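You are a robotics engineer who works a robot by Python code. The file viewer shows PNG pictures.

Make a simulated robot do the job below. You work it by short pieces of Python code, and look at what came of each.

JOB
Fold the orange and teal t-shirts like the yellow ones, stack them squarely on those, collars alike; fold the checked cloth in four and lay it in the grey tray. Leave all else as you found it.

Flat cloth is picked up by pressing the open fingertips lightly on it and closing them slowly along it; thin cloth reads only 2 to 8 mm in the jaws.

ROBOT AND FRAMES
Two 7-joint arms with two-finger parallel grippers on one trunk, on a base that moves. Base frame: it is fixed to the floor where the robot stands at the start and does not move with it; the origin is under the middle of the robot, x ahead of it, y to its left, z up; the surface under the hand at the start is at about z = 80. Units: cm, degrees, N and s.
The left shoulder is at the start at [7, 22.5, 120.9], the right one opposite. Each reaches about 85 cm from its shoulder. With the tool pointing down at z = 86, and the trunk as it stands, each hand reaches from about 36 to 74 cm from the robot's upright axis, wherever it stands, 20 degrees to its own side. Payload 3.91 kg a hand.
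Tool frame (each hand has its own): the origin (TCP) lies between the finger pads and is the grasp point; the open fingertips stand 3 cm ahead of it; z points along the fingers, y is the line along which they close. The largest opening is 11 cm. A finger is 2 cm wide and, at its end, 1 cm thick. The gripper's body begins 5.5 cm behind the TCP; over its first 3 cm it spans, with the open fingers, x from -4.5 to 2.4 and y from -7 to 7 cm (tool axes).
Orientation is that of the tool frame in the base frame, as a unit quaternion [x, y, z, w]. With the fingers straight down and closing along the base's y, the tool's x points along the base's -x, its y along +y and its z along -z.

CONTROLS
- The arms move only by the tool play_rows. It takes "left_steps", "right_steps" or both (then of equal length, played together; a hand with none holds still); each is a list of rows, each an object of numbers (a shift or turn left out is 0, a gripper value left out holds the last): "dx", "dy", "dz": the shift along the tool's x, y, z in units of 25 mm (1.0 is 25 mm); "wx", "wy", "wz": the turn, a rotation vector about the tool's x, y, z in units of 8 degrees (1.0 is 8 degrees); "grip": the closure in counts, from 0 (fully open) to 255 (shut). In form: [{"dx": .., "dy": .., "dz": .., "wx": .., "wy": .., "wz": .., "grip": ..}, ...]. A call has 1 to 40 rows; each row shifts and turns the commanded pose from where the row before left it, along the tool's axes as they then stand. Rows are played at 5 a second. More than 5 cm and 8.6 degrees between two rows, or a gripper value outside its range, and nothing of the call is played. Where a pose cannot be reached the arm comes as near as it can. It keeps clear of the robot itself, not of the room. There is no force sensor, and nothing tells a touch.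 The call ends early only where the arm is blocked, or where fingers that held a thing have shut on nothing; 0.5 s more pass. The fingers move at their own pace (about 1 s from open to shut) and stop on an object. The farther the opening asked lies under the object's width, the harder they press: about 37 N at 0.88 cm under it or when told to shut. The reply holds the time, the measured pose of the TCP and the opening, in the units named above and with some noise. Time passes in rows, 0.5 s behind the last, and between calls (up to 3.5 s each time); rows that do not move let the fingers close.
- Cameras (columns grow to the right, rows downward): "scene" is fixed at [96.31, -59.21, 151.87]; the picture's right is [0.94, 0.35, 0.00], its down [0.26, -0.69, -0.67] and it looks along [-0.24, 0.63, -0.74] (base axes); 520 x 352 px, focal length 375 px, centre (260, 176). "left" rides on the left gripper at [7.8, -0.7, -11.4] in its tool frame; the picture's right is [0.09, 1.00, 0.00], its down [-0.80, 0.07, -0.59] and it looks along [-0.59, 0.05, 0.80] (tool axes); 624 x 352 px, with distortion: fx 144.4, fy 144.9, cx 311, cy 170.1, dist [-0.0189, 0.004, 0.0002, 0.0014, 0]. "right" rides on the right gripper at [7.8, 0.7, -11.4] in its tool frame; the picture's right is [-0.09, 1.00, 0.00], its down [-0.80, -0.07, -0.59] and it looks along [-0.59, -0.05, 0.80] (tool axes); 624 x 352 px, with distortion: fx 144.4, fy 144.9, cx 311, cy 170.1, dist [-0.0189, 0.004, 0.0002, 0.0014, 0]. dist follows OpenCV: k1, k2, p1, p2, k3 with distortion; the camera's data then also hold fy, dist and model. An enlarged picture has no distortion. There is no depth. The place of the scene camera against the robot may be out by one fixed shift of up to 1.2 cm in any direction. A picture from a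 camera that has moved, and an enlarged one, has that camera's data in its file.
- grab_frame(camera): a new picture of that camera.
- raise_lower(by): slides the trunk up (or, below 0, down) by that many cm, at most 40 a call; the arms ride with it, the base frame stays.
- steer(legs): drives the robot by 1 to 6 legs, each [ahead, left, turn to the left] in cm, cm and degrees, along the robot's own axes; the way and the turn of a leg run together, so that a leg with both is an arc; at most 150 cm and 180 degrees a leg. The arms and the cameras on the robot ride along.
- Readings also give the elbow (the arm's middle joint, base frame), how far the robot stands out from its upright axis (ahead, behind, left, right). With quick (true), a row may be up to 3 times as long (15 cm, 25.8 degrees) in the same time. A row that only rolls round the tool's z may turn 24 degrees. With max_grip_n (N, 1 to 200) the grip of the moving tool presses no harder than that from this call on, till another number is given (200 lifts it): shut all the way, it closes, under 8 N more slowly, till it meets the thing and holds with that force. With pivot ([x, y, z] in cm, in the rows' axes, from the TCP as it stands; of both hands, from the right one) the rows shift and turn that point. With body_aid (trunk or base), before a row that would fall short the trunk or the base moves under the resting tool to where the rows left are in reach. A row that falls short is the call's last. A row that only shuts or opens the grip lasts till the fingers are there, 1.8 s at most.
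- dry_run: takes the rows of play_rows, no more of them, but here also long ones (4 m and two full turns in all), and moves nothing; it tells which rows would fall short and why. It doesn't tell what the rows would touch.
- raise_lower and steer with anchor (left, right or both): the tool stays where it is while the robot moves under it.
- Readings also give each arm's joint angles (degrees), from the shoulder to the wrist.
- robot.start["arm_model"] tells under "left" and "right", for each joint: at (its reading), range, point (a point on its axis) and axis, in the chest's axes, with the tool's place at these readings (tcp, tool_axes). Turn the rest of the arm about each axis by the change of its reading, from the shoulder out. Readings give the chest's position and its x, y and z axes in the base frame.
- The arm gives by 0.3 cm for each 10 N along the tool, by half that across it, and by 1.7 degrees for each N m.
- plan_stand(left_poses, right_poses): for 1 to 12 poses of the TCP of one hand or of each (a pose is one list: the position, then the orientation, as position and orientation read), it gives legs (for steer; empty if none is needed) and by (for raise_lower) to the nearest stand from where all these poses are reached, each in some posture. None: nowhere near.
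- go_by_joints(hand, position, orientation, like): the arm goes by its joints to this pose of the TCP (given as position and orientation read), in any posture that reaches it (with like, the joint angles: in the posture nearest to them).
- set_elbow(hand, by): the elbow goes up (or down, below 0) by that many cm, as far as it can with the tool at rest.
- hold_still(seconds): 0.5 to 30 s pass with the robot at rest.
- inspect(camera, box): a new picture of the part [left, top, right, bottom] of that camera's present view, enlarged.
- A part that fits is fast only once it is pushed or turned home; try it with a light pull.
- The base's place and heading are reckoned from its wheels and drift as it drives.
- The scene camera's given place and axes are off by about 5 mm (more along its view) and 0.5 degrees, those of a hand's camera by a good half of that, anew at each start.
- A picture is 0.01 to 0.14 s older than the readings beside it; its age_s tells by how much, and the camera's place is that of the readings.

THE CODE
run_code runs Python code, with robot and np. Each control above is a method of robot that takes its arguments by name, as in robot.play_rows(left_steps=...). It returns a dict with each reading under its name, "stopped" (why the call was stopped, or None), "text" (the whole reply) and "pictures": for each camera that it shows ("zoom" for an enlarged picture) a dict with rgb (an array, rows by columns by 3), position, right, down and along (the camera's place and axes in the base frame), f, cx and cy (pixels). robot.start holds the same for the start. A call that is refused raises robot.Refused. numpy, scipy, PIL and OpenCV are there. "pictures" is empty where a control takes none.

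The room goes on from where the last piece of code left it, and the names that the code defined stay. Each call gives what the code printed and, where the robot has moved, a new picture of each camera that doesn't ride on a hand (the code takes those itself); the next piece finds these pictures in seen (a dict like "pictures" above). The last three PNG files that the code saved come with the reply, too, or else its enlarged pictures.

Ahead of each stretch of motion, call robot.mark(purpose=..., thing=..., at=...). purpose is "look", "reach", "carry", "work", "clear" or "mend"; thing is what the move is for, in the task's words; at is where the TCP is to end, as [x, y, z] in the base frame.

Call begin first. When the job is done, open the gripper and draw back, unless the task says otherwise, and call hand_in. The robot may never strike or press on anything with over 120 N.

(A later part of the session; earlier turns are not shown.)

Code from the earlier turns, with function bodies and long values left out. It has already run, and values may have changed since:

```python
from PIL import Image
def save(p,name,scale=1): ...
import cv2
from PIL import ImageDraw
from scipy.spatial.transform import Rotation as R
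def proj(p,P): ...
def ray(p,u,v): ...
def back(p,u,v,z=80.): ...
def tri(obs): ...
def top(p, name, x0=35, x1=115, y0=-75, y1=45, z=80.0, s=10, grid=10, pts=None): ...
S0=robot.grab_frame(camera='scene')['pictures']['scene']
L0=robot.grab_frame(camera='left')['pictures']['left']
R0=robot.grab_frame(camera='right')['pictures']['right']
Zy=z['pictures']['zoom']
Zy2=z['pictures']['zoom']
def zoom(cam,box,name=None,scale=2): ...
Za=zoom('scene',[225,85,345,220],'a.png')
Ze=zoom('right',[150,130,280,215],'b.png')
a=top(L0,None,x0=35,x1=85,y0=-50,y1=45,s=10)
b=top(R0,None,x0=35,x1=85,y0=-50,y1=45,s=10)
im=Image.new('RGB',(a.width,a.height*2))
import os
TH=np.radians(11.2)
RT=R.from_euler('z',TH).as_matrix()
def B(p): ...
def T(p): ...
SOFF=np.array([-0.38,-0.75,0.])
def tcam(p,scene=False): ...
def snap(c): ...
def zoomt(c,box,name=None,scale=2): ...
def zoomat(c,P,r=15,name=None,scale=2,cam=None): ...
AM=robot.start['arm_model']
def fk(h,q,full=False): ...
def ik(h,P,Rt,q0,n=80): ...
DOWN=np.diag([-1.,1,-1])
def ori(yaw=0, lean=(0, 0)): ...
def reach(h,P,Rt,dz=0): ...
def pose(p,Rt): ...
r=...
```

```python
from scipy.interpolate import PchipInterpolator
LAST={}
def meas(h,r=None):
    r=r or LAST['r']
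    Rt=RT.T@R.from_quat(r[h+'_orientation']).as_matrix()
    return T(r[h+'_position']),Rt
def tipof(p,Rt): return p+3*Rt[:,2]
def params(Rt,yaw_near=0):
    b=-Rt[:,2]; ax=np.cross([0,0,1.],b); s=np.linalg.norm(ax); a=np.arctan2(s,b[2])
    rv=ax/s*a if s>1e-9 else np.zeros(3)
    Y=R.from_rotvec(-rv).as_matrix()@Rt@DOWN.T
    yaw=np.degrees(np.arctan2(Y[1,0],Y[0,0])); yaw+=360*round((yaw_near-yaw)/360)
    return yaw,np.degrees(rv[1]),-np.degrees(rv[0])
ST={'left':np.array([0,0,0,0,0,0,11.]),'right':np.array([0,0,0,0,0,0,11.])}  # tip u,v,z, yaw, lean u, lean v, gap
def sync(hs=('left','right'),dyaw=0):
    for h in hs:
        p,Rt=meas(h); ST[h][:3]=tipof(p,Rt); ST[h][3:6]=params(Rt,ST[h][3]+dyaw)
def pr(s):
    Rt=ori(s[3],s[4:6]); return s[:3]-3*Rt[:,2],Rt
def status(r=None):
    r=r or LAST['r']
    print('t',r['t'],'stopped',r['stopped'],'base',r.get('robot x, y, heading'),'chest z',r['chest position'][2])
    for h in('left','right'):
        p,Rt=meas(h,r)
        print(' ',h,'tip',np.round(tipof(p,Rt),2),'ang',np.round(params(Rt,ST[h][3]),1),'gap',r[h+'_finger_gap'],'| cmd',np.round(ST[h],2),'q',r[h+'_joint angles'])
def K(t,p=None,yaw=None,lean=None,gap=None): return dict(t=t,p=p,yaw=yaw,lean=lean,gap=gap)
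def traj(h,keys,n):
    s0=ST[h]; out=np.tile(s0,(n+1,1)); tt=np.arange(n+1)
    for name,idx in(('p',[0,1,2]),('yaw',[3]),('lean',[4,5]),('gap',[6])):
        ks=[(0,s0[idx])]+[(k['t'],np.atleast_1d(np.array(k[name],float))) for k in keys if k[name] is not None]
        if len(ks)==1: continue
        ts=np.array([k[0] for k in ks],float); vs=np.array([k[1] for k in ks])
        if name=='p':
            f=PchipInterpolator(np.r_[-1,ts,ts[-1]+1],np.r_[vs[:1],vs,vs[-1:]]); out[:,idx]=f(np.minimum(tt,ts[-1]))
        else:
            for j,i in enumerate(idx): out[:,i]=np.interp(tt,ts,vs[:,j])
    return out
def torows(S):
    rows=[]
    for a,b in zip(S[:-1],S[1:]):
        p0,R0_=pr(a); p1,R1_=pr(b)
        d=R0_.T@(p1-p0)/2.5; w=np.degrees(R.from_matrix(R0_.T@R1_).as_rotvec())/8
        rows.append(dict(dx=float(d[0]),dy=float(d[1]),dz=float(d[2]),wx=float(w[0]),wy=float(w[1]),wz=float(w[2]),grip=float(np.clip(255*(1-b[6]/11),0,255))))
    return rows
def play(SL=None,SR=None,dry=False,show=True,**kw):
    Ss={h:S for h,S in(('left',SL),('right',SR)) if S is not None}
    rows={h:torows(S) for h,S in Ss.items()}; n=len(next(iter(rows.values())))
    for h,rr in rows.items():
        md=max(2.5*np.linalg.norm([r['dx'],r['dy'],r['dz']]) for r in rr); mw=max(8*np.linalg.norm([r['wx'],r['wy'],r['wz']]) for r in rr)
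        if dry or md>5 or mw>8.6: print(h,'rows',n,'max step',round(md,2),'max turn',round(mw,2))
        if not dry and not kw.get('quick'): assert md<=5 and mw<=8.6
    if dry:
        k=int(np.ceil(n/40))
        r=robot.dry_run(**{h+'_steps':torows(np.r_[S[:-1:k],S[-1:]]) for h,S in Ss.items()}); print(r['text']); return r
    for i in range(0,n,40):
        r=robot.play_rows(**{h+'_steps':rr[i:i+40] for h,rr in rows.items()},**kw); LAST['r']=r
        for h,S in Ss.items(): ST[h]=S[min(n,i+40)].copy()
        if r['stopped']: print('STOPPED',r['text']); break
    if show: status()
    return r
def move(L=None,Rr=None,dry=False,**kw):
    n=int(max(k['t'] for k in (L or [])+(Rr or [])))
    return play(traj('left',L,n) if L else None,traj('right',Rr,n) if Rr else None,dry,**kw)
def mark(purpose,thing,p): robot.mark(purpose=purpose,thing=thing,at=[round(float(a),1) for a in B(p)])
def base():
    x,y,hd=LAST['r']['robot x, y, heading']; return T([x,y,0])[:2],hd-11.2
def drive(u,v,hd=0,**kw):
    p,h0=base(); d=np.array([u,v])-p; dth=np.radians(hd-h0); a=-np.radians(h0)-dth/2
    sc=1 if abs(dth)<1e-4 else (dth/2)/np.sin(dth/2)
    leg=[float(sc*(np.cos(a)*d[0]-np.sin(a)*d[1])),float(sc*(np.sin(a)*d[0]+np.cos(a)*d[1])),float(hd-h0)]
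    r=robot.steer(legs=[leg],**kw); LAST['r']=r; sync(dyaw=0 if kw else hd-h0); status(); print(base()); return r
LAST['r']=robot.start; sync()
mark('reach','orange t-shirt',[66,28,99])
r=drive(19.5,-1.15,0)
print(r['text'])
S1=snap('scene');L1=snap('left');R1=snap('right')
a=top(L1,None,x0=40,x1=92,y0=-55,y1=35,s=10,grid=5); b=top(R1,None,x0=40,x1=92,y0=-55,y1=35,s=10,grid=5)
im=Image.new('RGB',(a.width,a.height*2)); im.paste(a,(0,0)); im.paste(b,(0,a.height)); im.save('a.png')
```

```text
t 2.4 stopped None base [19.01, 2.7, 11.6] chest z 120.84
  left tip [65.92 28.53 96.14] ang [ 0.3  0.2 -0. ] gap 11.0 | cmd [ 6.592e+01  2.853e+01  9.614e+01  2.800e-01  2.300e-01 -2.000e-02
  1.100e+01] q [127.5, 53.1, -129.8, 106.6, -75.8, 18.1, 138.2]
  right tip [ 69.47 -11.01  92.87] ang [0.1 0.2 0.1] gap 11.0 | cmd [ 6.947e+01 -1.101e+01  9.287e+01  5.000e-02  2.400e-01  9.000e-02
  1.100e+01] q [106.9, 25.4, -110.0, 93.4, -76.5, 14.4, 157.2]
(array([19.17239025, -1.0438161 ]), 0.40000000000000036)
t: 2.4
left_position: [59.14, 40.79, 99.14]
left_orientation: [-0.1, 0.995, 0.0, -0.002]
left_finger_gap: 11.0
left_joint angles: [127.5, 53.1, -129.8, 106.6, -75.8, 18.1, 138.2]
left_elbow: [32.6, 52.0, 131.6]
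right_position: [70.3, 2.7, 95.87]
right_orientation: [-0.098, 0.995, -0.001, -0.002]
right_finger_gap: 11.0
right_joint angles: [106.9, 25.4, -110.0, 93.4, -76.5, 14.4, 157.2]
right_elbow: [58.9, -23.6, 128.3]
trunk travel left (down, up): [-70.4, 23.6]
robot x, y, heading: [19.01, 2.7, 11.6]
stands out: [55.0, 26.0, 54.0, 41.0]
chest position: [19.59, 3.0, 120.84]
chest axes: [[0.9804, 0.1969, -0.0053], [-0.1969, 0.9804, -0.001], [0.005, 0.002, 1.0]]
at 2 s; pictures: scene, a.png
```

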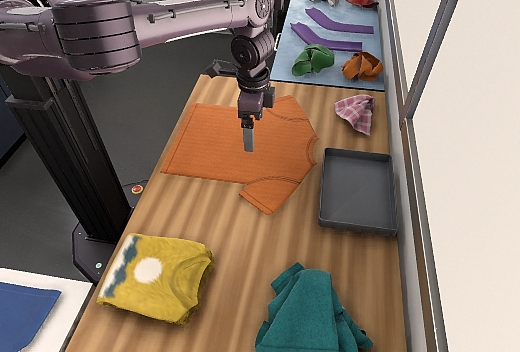

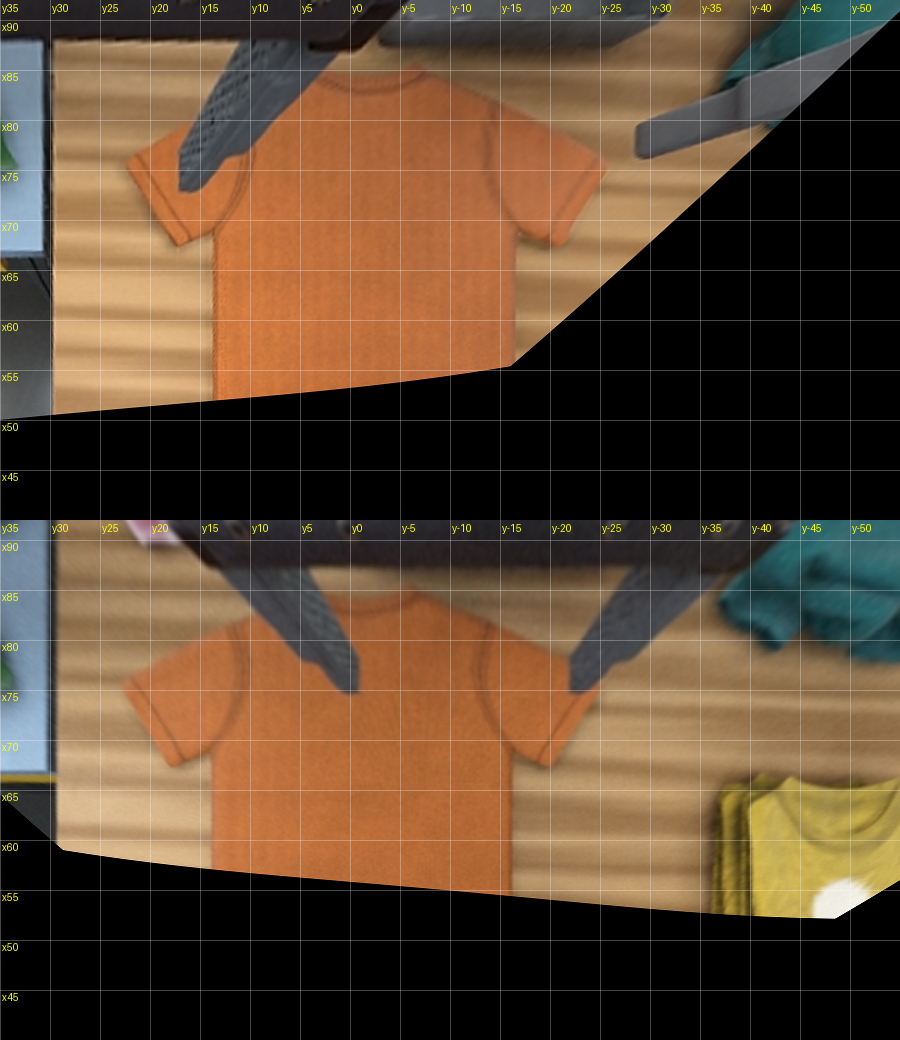

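```python
np.set_printoptions(suppress=True,linewidth=200)
Lk=[K(14,[72.5,21,91]),K(24,[74,18.8,82.5],yaw=-180,lean=(0,0)),K(12,gap=3.6)]
Rk=[K(12,[54,0,92]),K(24,[49,11.65,82.5],yaw=180,lean=(0,0)),K(12,gap=3.6)]
move(Lk,Rk,dry=True)
sv={h:ST[h].copy() for h in ST}
A1=traj('left',Lk,24);A2=traj('right',Rk,24)
ST['left']=A1[-1].copy();ST['right']=A2[-1].copy()
B1=traj('left',[K(4,[74,17,83]),K(8,[74,7,89]),K(14,[74,-3,81.5],lean=(0,-10))],14)
B2=traj('right',[K(4,[49,10,83]),K(8,[49,8,83]),K(14,[49,5,81.5],lean=(0,-45))],14)
ST.update(sv)
play(np.r_[A1,B1[1:]],np.r_[A2,B2[1:]],dry=True);
```

```text
left rows 24 max step 1.2 max turn 7.51
right rows 24 max step 2.14 max turn 7.5
every row is in reach
left rows 38 max step 3.69 max turn 7.51
right rows 38 max step 2.14 max turn 7.5
every row is in reach
at 2 s; pictures: scene
```

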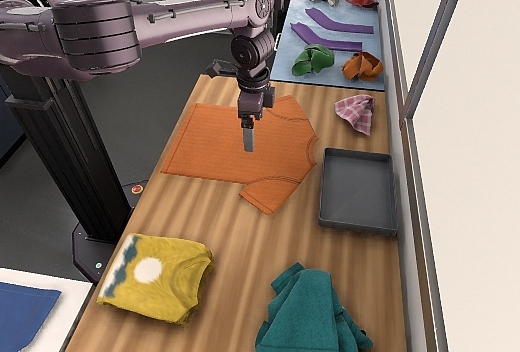

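```python
mark('reach','orange t-shirt',[74,18.8,85.5])
move(Lk,Rk)
def hands(box=(200,60,420,200),name='h.png'):
    a=zoomt('left',box);b=zoomt('right',box)
    im=Image.fromarray(np.hstack([a['rgb'],b['rgb']]).astype(np.uint8)); im.save(name); return a,b
def handsfull(name='hf.png'):
    a=snap('left');b=snap('right')
    im=Image.fromarray(np.hstack([a['rgb'],b['rgb']]).astype(np.uint8)); im.save(name); return a,b
handsfull(); a,b=hands()
x=top(a,None,x0=64,x1=84,y0=8,y1=28,s=25,grid=2,z=80.15); y=top(b,None,x0=39,x1=59,y0=2,y1=22,s=25,grid=2,z=80.15)
Image.fromarray(np.hstack([np.array(x),np.array(y)])).save('a.png')
```

```text
t 8.2 stopped None base [19.02, 2.7, 11.6] chest z 120.86
  left tip [73.84 18.73 82.65] ang [-179.8    0.     0.1] gap 3.63 | cmd [  74.    18.8   82.5 -180.     0.     0.     3.6] q [100.7, 29.0, -124.6, 81.7, -61.9, 13.1, -36.7]
  right tip [48.76 11.56 82.59] ang [180.1  -0.   -0.2] gap 3.59 | cmd [ 49.    11.65  82.5  180.     0.     0.     3.6 ] q [103.5, -16.9, -116.1, 98.7, -58.3, 8.1, 25.0]
at 8 s; pictures: scene, hf.png, h.png, a.png
```

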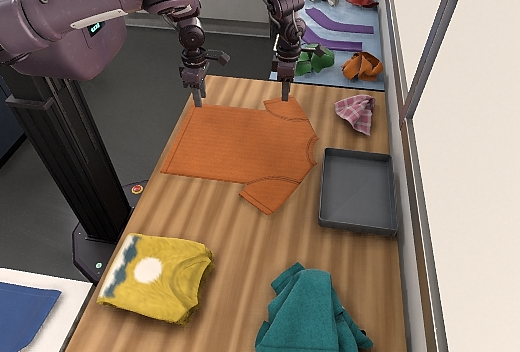

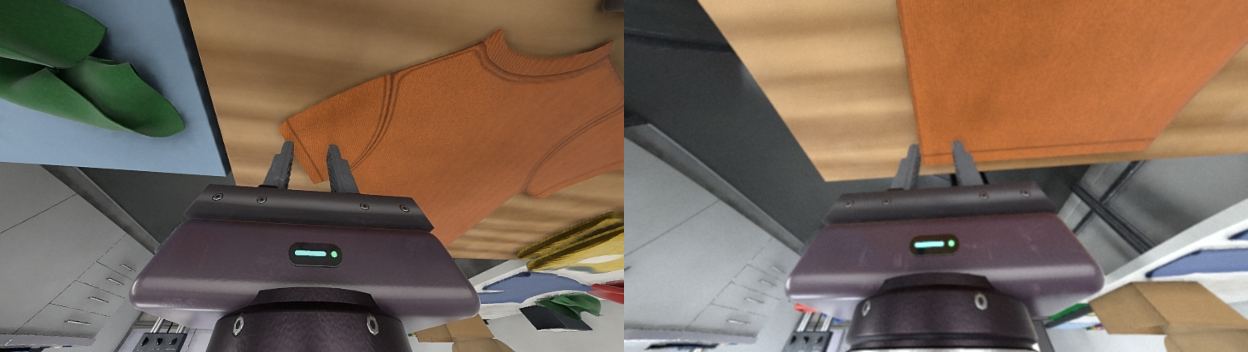

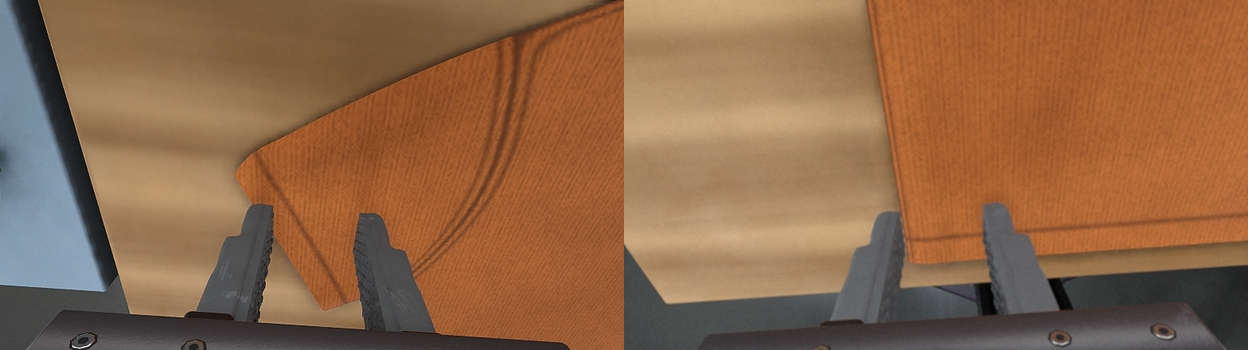

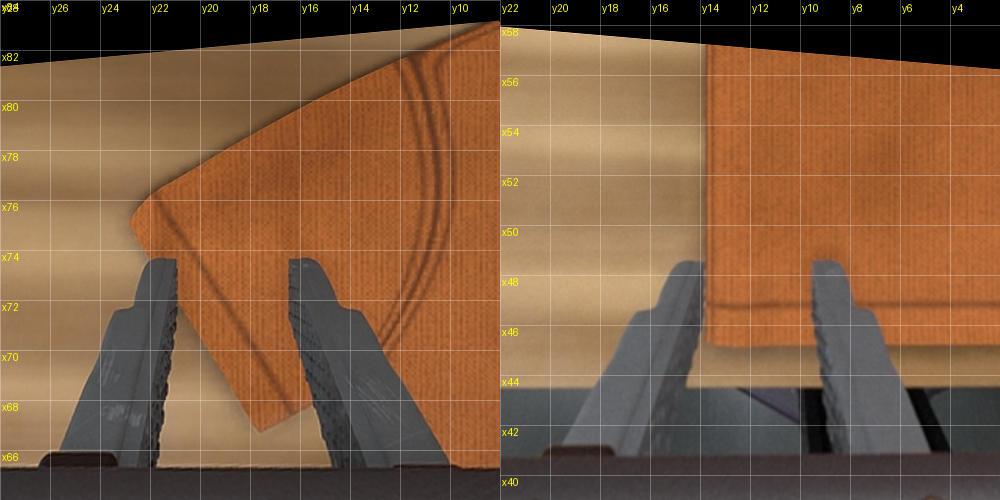

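```python
print(robot.grab_frame(camera='left').keys())
sync()
mark('reach','orange t-shirt',[74,18.8,83])
move([K(3,[74,18.8,80.7]),K(6,[74,18.8,80.0],yaw=-180,lean=(0,0))],[K(3,[48.8,11.55,80.7]),K(6,[48.8,11.55,80.0],yaw=180,lean=(0,0))])
a,b=hands((240,100,380,190))
```

```text
dict_keys(['stopped', 'text', 'taken', 'pictures'])
t 9.7 stopped None base [19.03, 2.7, 11.6] chest z 120.93
  left tip [74.03 18.78 80.25] ang [-180.1   -0.2    0. ] gap 3.63 | cmd [  74.    18.8   80.  -180.     0.     0.     3.6] q [97.6, 27.7, -125.4, 79.2, -59.5, 12.0, -37.5]
  right tip [48.84 11.51 80.23] ang [180.1  -0.1   0.4] gap 3.59 | cmd [ 48.8   11.55  80.   180.     0.     0.     3.6 ] q [97.6, -17.3, -117.0, 95.1, -60.6, 4.6, 21.9]
at 10 s; pictures: scene, h.png
```

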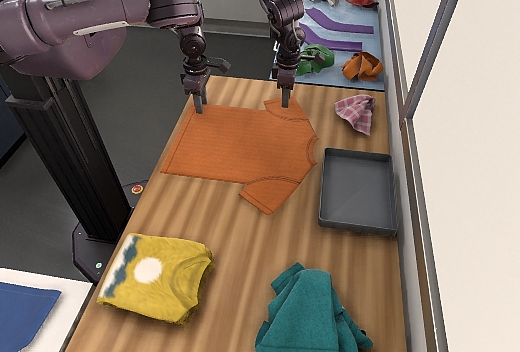

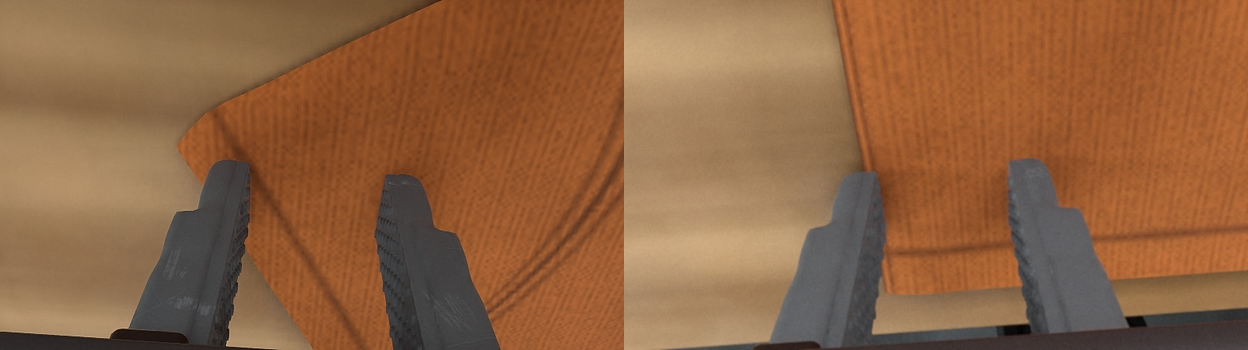

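```python
mark('work','orange t-shirt',[74,17.2,83])
SL=np.tile(ST['left'],(12,1));SR=np.tile(ST['right'],(12,1))
g=np.r_[np.linspace(3.6,0,10),0,0]; sh=np.r_[0,np.linspace(0,1.6,10),1.6]
for S in(SL,SR): S[:,6]=g; S[:,1]-=sh
play(SL,SR)
a,b=hands((240,100,380,190))
zoomt('scene',[170,75,320,150],'a.png');
```

```text
t 12.5 stopped None base [19.02, 2.7, 11.6] chest z 120.91
  left tip [74.   17.24 80.27] ang [-179.9   -0.4   -0.2] gap 0.43 | cmd [  74.    17.2   80.  -180.     0.     0.     0. ] q [97.2, 25.9, -124.5, 78.9, -60.1, 11.5, -35.9]
  right tip [48.81 10.03 80.25] ang [180.1   0.1  -0. ] gap 0.47 | cmd [ 48.8    9.95  80.   180.     0.     0.     0.  ] q [97.9, -14.3, -117.3, 98.6, -60.0, 3.2, 22.0]
at 13 s; pictures: scene, h.png, a.png
```

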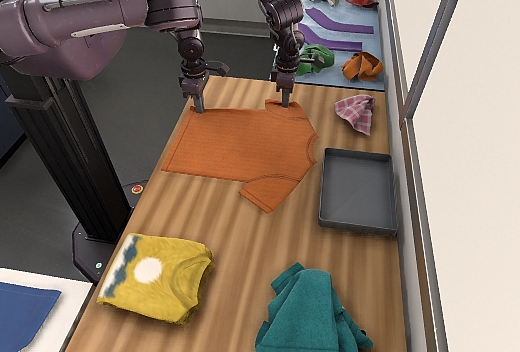

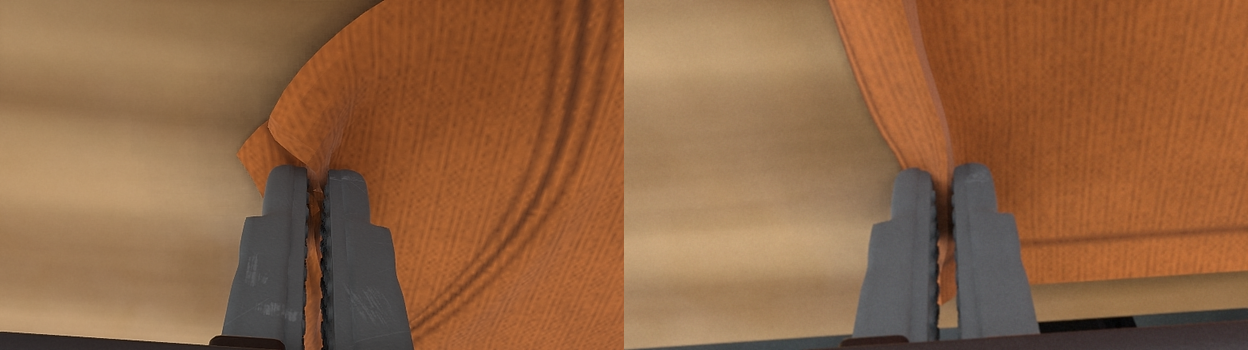

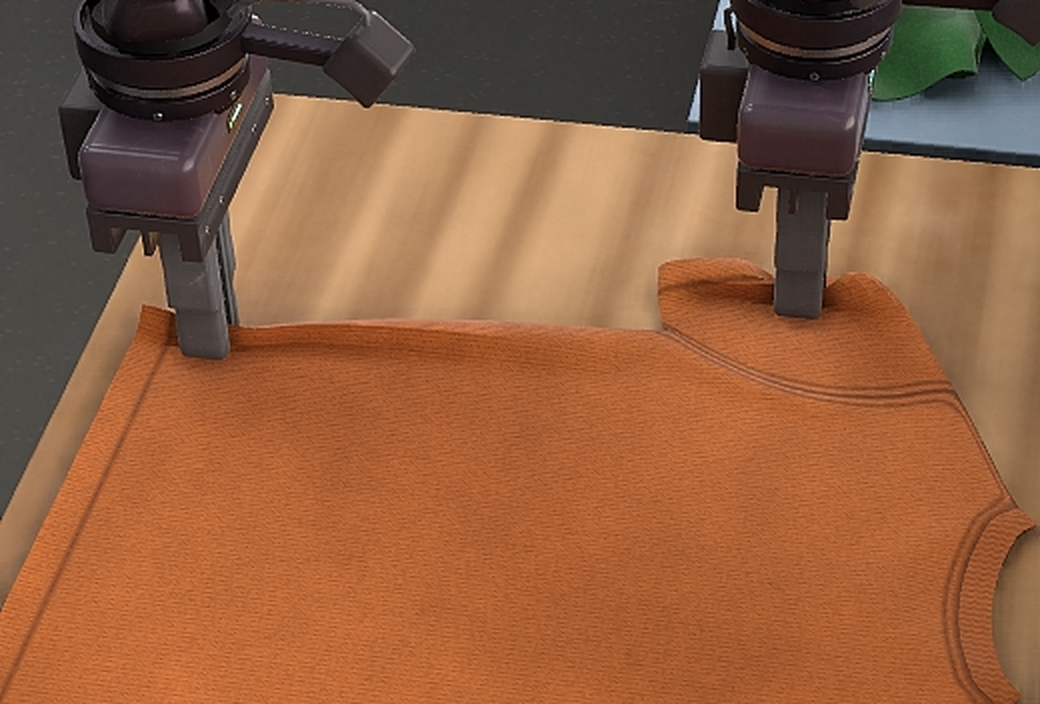

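```python
def stop_(name='top.png',x0=40,x1=92,y0=-30,y1=30,z=80.15,s=16,grid=5,pts=None):
    p=snap('scene')
    uv=proj(p,np.array([[a,b,z] for a in(x0,x1) for b in(y0,y1)]))
    box=[max(0,uv[:,0].min()),max(0,uv[:,1].min()),min(520,uv[:,0].max()),min(352,uv[:,1].max())]
    # mosaic of four enlarged pictures
    mx=(box[0]+box[2])/2;my=(box[1]+box[3])/2; acc=None
    for bx in([box[0],box[1],mx+4,my+4],[mx-4,box[1],box[2],my+4],[box[0],my-4,mx+4,box[3]],[mx-4,my-4,box[2],box[3]]):
        q=zoomt('scene',bx); im=np.array(top(q,None,x0,x1,y0,y1,z,s,0))
        q2=dict(q); q2['rgb']=np.full_like(q['rgb'],255); m=np.array(top(q2,None,x0,x1,y0,y1,z,s,0)).min(-1)>=254
        m=cv2.erode(m.astype(np.uint8),np.ones((5,5)))>0
        if acc is None: acc=np.zeros_like(im)
        acc[m]=im[m]
    im=Image.fromarray(acc); d=ImageDraw.Draw(im,'RGBA')
    for x in range(int(np.ceil(x0/grid)*grid),int(x1)+1,grid):
        d.line([(0,(x1-x)*s),(im.width,(x1-x)*s)],fill=(255,255,255,70)); d.text((2,(x1-x)*s+1),f'u{x}',fill=(255,255,0,255))
    for y in range(int(np.ceil(y0/grid)*grid),int(y1)+1,grid):
        d.line([((y1-y)*s,0),((y1-y)*s,im.height)],fill=(255,255,255,70)); d.text(((y1-y)*s+2,2),f'v{y}',fill=(255,255,0,255))
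    for q in (pts or []):
        a,b=(y1-q[1])*s,(x1-q[0])*s; d.ellipse([a-4,b-4,a+4,b+4],outline=(0,0,255,255))
    im.save(name); return acc
stop_();
```

```text
at 13 s; pictures: top.png
```

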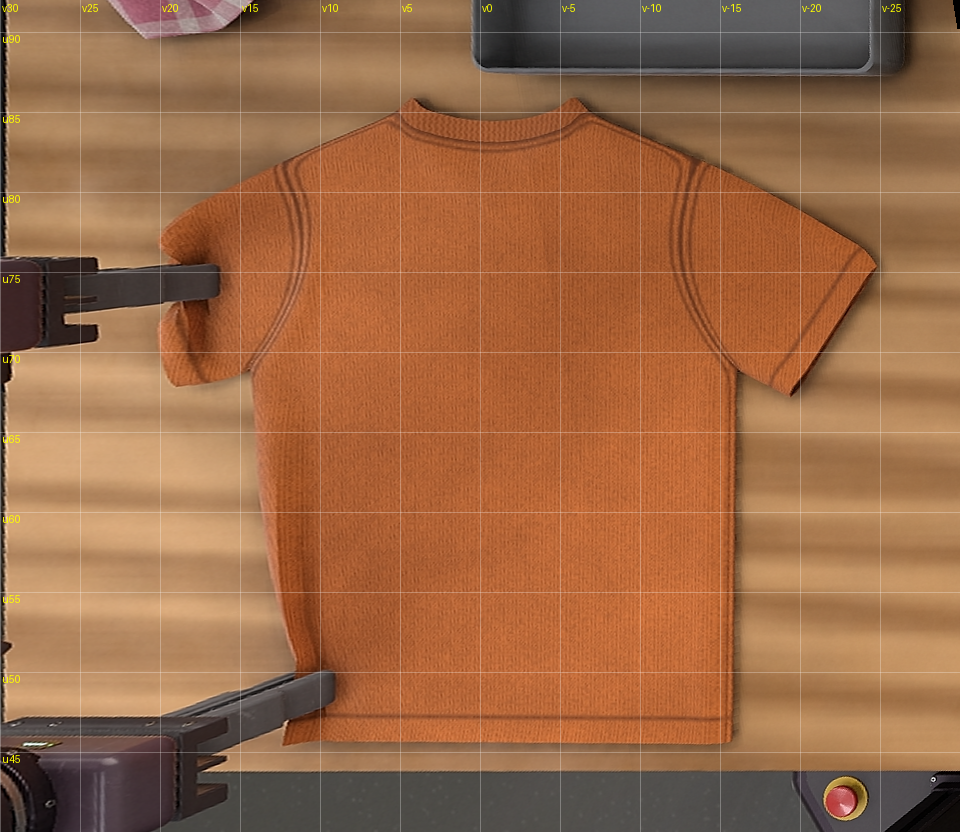

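```python
def arc(h,end,height,n,lean=None,yaw=None):
    s0=ST[h].copy(); S=np.tile(s0,(n+1,1)); t=np.linspace(0,1,n+1); t=0.5*t+0.5*(3*t*t-2*t**3)
    w=(1-np.cos(np.pi*t))/2
    S[:,:3]=s0[:3]+np.outer(w,np.array(end)-s0[:3]); S[:,2]+=height*np.sin(np.pi*t)
    if lean is not None: S[:,4:6]=s0[4:6]+np.outer(t,np.array(lean)-s0[4:6])
    if yaw is not None: S[:,3]=s0[3]+t*(yaw-s0[3])
    return S
mark('work','orange t-shirt',[74,-2,84.6])
play(arc('left',[74,-1.3,81.7],7.2,16,lean=(0,-12)),arc('right',[48.8,5.4,81.4],1.9,16,lean=(0,-45)))
a,b=hands((200,40,420,190))
stop_();
```

```text
t 16.9 stopped None base [19.02, 2.7, 11.6] chest z 120.76
  left tip [73.95 -1.3  81.67] ang [-180.2   -0.2  -12.1] gap 0.43 | cmd [  74.    -1.3   81.7 -180.     0.   -12.     0. ] q [92.3, -14.7, -125.1, 47.6, -75.2, 19.5, -27.2]
  right tip [48.83  5.41 81.44] ang [180.   -0.4 -44.7] gap 0.43 | cmd [ 48.8   5.4  81.4 180.    0.  -45.    0. ] q [82.1, 37.5, -125.3, 123.8, -12.5, -12.9, -25.6]
at 17 s; pictures: scene, h.png, top.png
```

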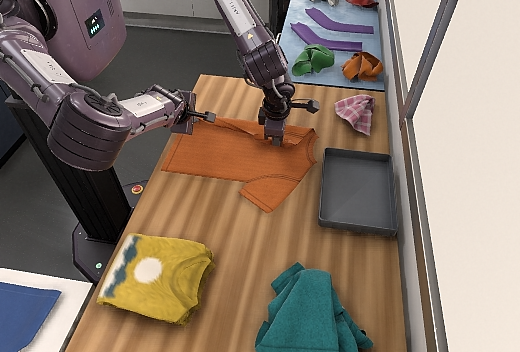

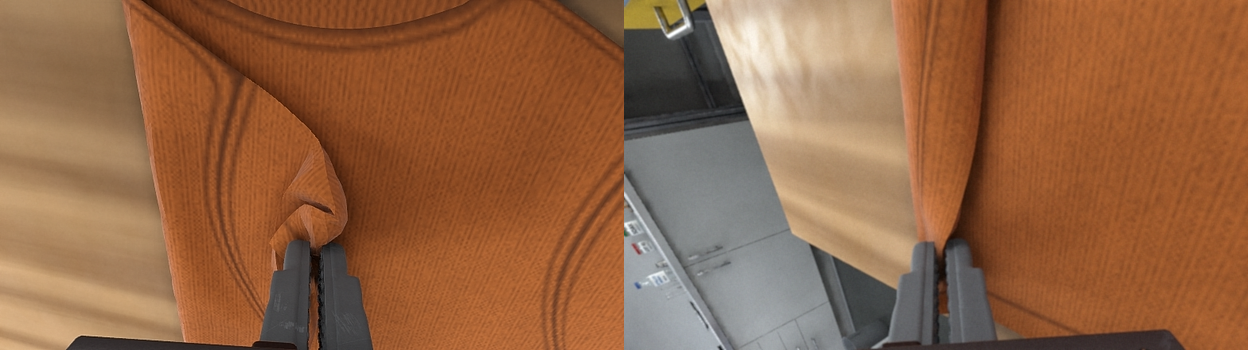

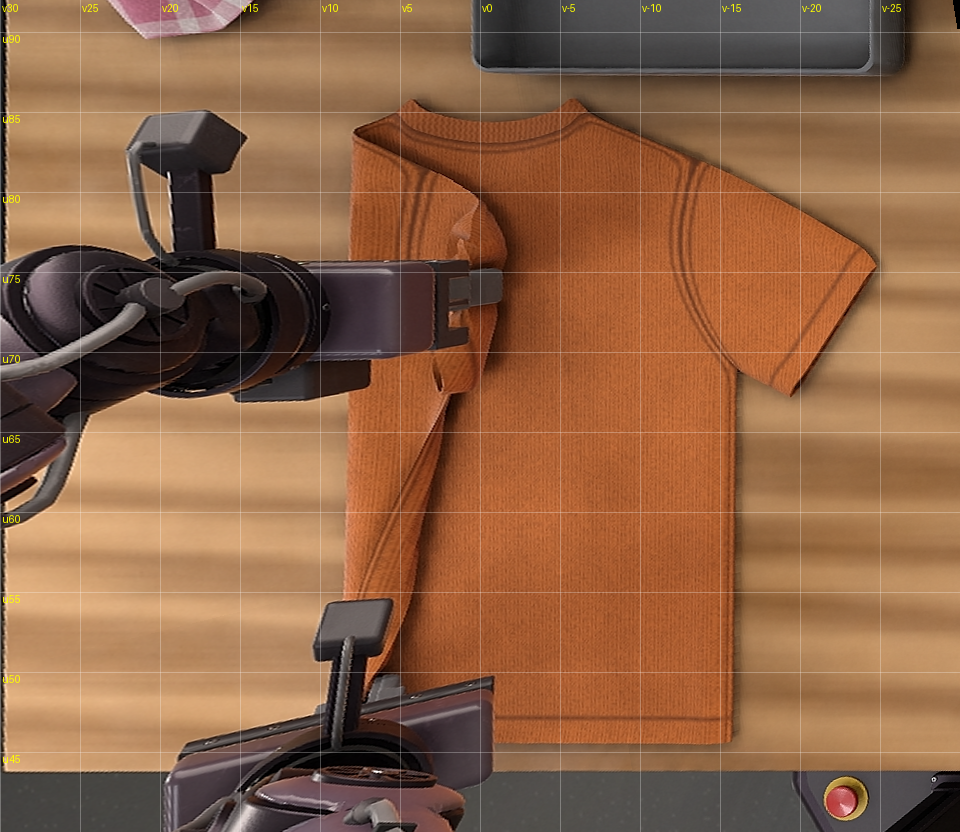

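```python
mark('clear','orange t-shirt',[74,-2.6,85])
move([K(5,[74,-2.0,82.1],gap=6)],[K(5,[48.8,6.6,82.9],gap=4.6)])
a,b=hands((200,40,420,190))
```

```text
t 18.4 stopped None base [19.02, 2.7, 11.6] chest z 120.76
  left tip [74.   -2.03 82.05] ang [-180.1   -0.4  -12.4] gap 6.01 | cmd [  74.    -2.    82.1 -180.     0.   -12.     6. ] q [92.3, -16.4, -125.3, 45.9, -75.8, 20.1, -27.4]
  right tip [48.84  6.63 82.89] ang [179.9  -0.2 -45.1] gap 4.64 | cmd [ 48.8   6.6  82.9 180.    0.  -45.    4.6] q [83.1, 36.0, -123.2, 124.6, -14.5, -13.6, -22.4]
at 18 s; pictures: scene, h.png
```

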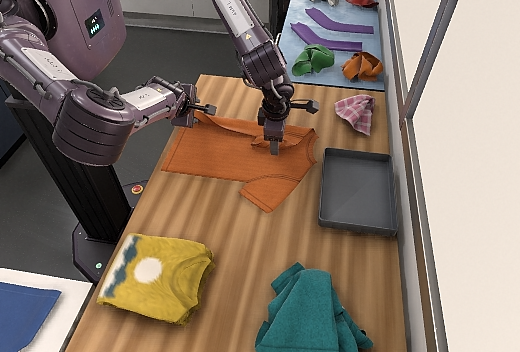

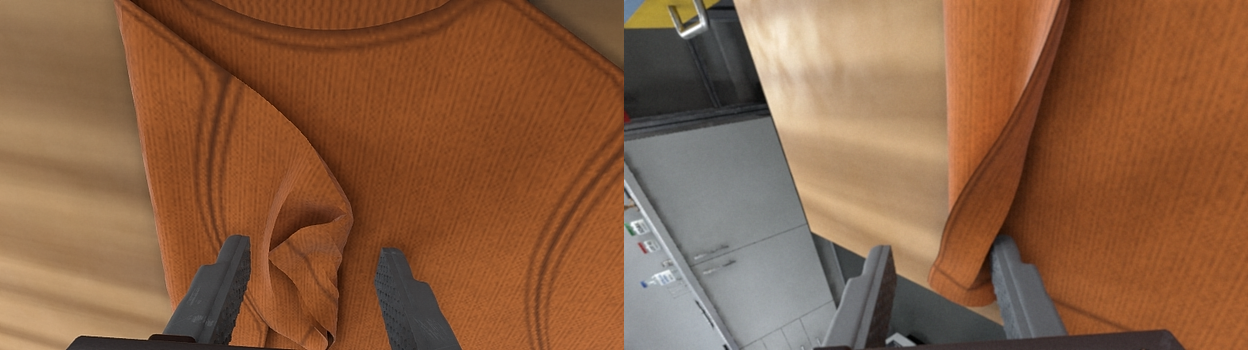

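```python
zoomt('scene',[180,100,325,160],'a.png');
zoomt('left',[240,80,380,190],'b.png');
zoomt('right',[240,40,420,190],'c.png');
```

```text
at 18 s; pictures: a.png, b.png, c.png
```

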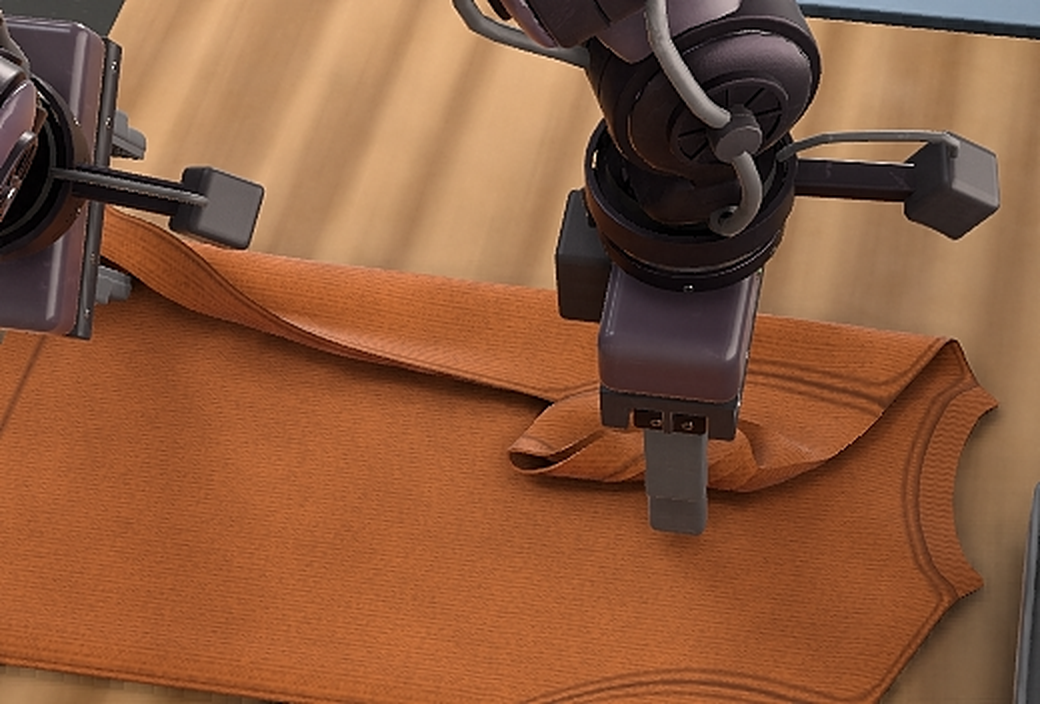

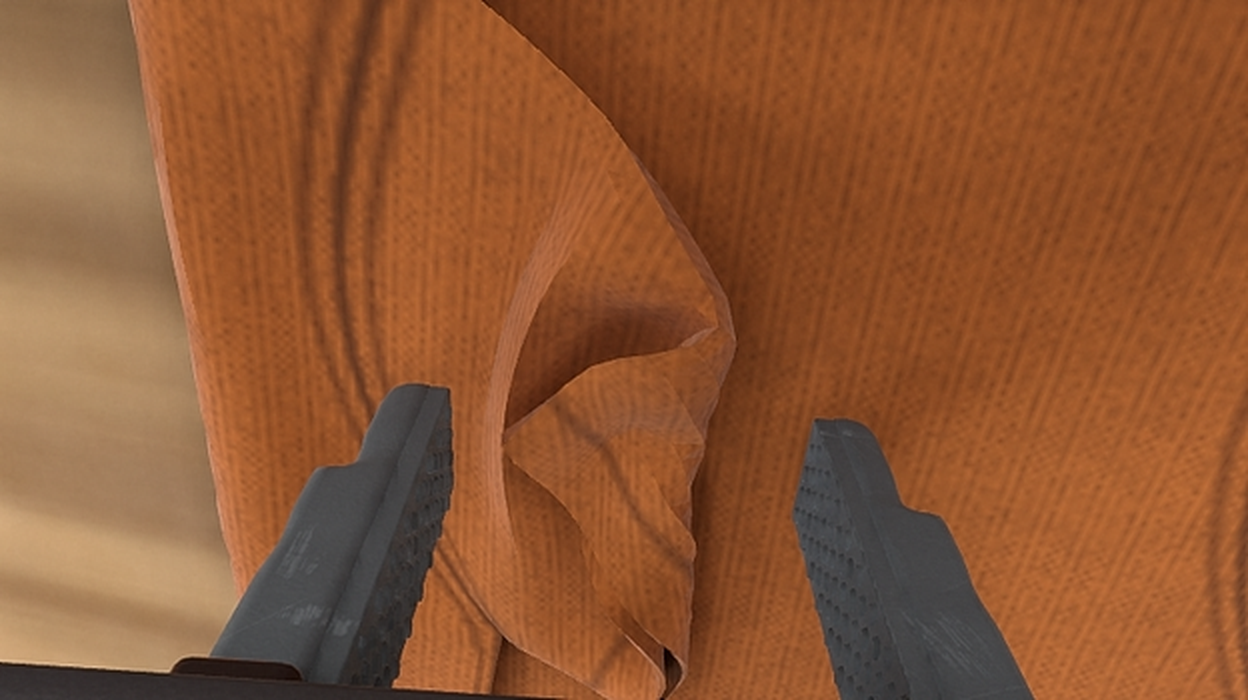

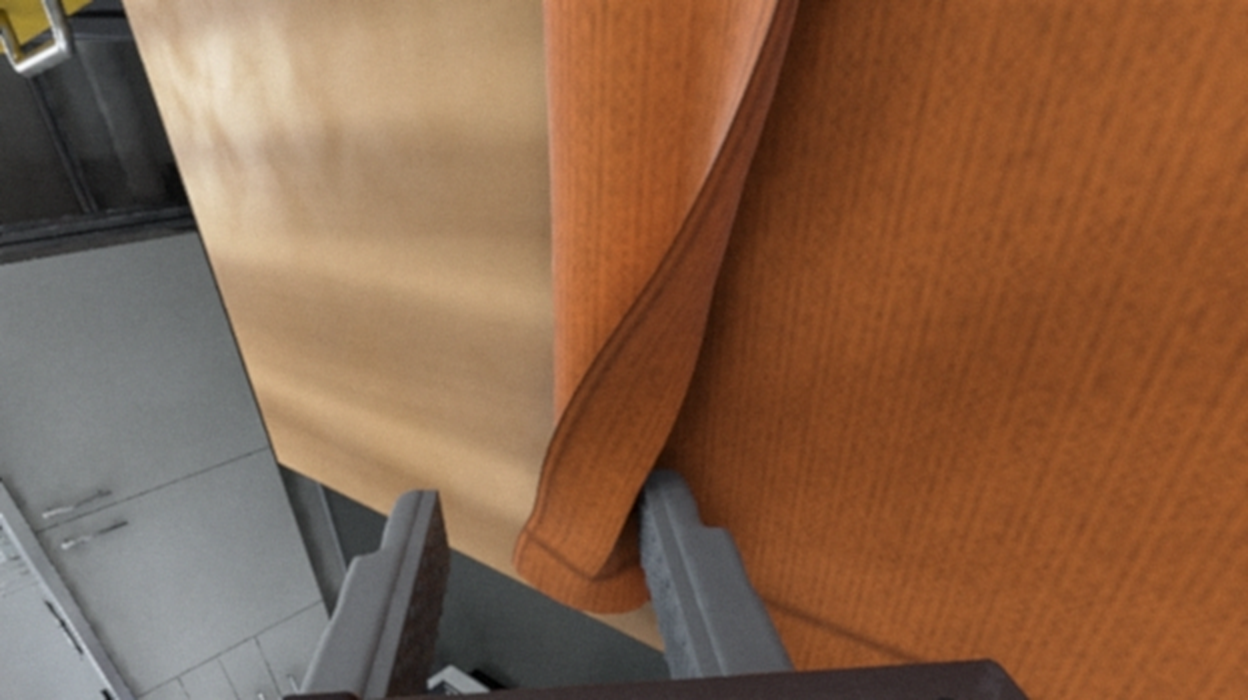

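```python
def onplane(p,u,v,axis,val):
    d=ray(p,u,v); o=np.asarray(p['position']); return o+d*(val-o[axis])/d[axis]
zs=zoomt('scene',[180,100,325,160]); zl=zoomt('left',[240,80,380,190]); zr=zoomt('right',[240,40,420,190])
print('hem tail',onplane(zr,522/2,535/2,0,46.9),onplane(zr,597/2,578/2,0,46.9), onplane(zr,553/2,415/2,2,80.6))
for q in [(503,435),(490,380),(700,440),(735,340),(668,690)]:
    print(q,back(zl,q[0]/2,q[1]/2,81.0),back(zl,q[0]/2,q[1]/2,82.0))
print(tri([(zl,668/2,690/2),(zs,512/2,455/2)]))
```

```text
hem tail [46.9         8.94054305 81.5424127 ] [46.9         5.72616885 81.90859439] [50.34207856  8.23663044 80.6       ]
(503, 435) [73.33857504  0.70897874 81.        ] [73.89292276  0.3696059  82.        ]
(490, 380) [74.44376878  0.96820765 81.        ] [74.92554962  0.61181386 82.        ]
(700, 440) [73.97920346 -3.11418757 81.        ] [74.4914876  -3.20253177 82.        ]
(735, 340) [75.97872707 -3.46466789 81.        ] [76.35972273 -3.52999959 82.        ]
(668, 690) [67.66609809 -3.20913089 81.        ] [68.59289999 -3.29124112 82.        ]
(array([67.63144227, -3.14454529, 81.15869854]), [0.15, 0.15])
at 18 s; pictures: 063_zoom.png, 064_zoom.png, 065_zoom.png
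```

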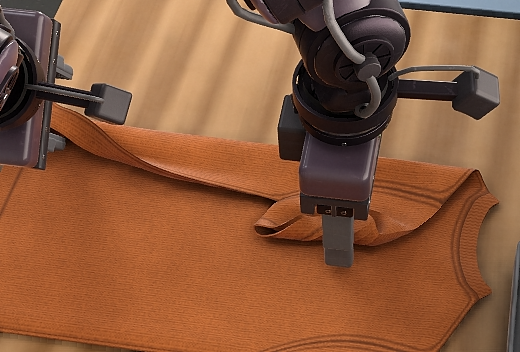

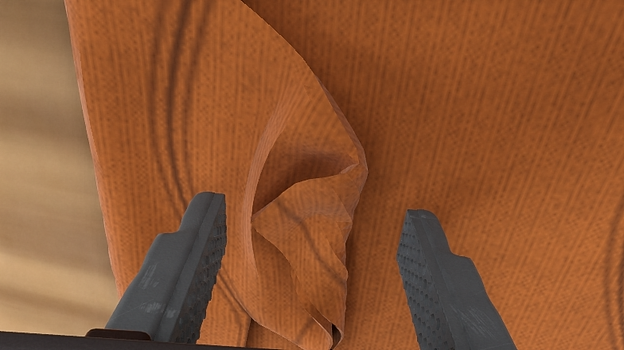

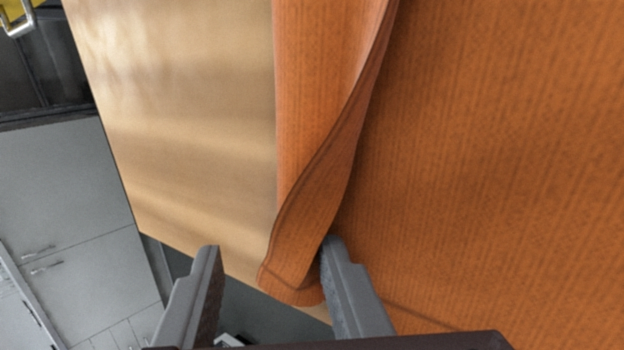

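```python
def padc(pad,l,g,side=1):
    # tip centre for a given place of the pad edge of the finger on the +v (side=1) or -v side
    return [pad[0],pad[1]-side*g/2*np.cos(np.radians(l)),pad[2]+side*g/2*np.sin(np.radians(l))]
Lk=[K(6,padc([73.5,2.4,81.15],12,6),lean=(0,12)),K(11,padc([73.5,-2.5,81.0],12,6)),K(16,padc([73.5,-7.6,80.9],12,6))]
Rk=[K(3,[48.6,6.9,82.2]),K(6,[48.3,6.4,81.15],lean=(0,0),gap=7),K(11,[48.3,1.6,80.95]),K(16,[48.3,-3,80.75])]
r=move(Lk,Rk,dry=True)
if 'every row' in r['text']:
    mark('mend','orange t-shirt',[73.5,-10,84.5])
    move(Lk,Rk)
    hands((200,40,420,190)); stop_();
```

```text
left rows 16 max step 1.35 max turn 4.0
right rows 16 max step 1.22 max turn 7.5
every row is in reach
t 22.0 stopped None base [19.02, 2.7, 11.6] chest z 120.84
  left tip [ 73.42 -10.47  81.46] ang [-180.2    0.1   11.8] gap 6.01 | cmd [  73.5   -10.53   81.52 -180.      0.     12.      6.  ] q [89.6, -5.3, -114.0, 57.2, -58.1, 17.1, -22.7]
  right tip [48.29 -2.94 80.77] ang [180.1  -0.1  -0.1] gap 7.02 | cmd [ 48.3   -3.    80.75 180.     0.     0.     7.  ] q [97.2, 10.0, -118.8, 120.8, -62.6, -7.8, 17.4]
at 22 s; pictures: scene, h.png, top.png
```

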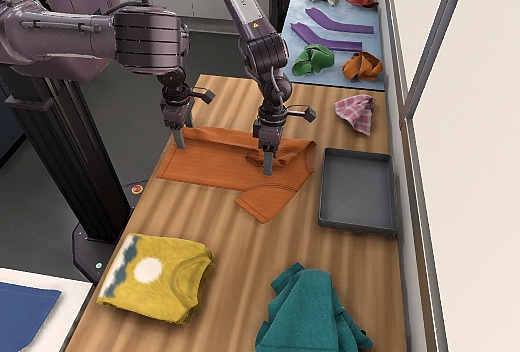

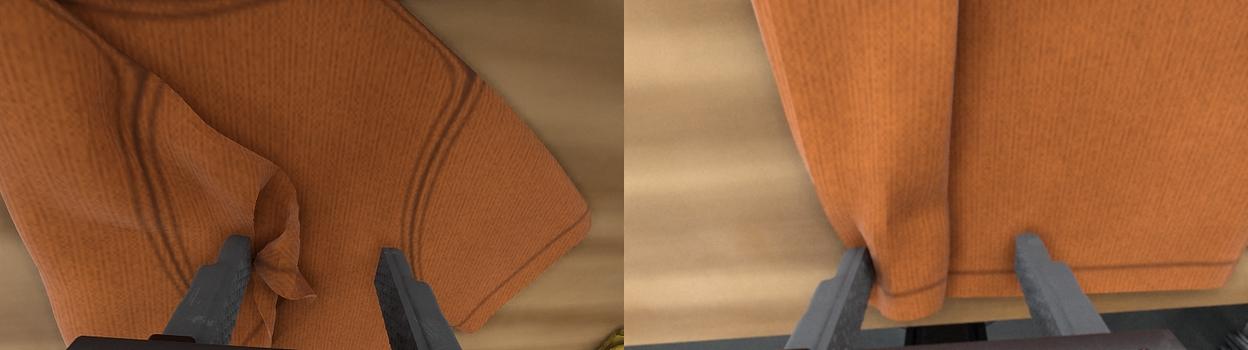

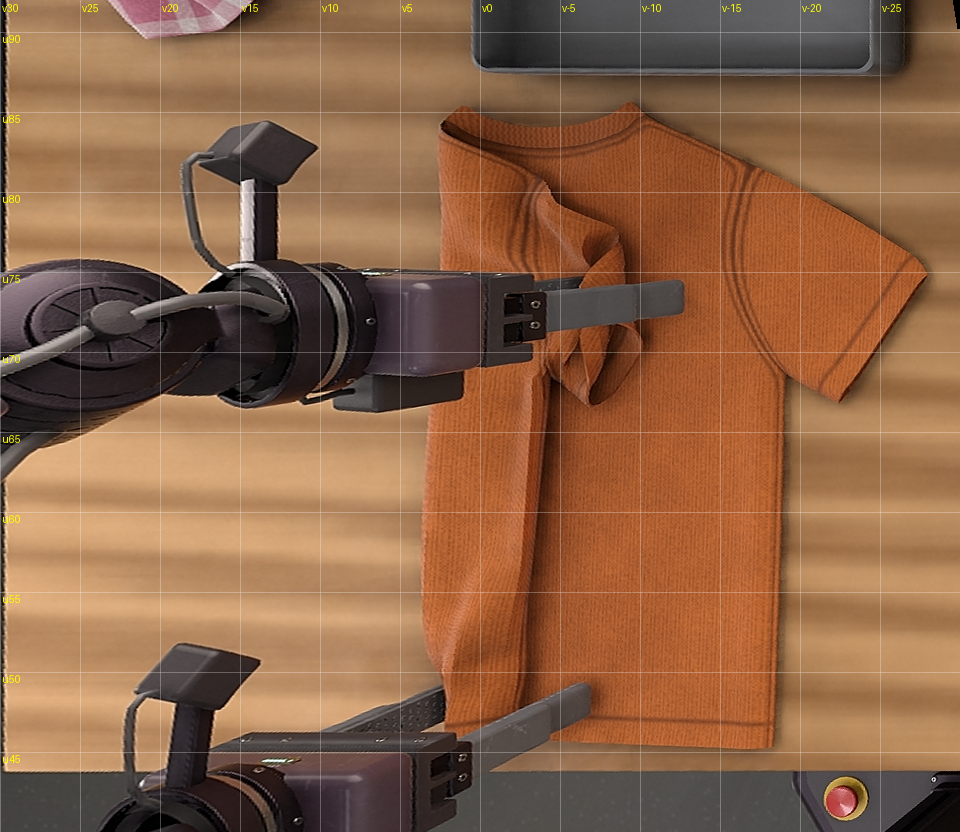

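```python
zoomt('scene',[170,115,310,190],'a.png');
zoomt('left',[230,70,370,190],'b.png');
zoomt('right',[230,60,370,190],'c.png');
```

```text
at 22 s; pictures: a.png, b.png, c.png
```

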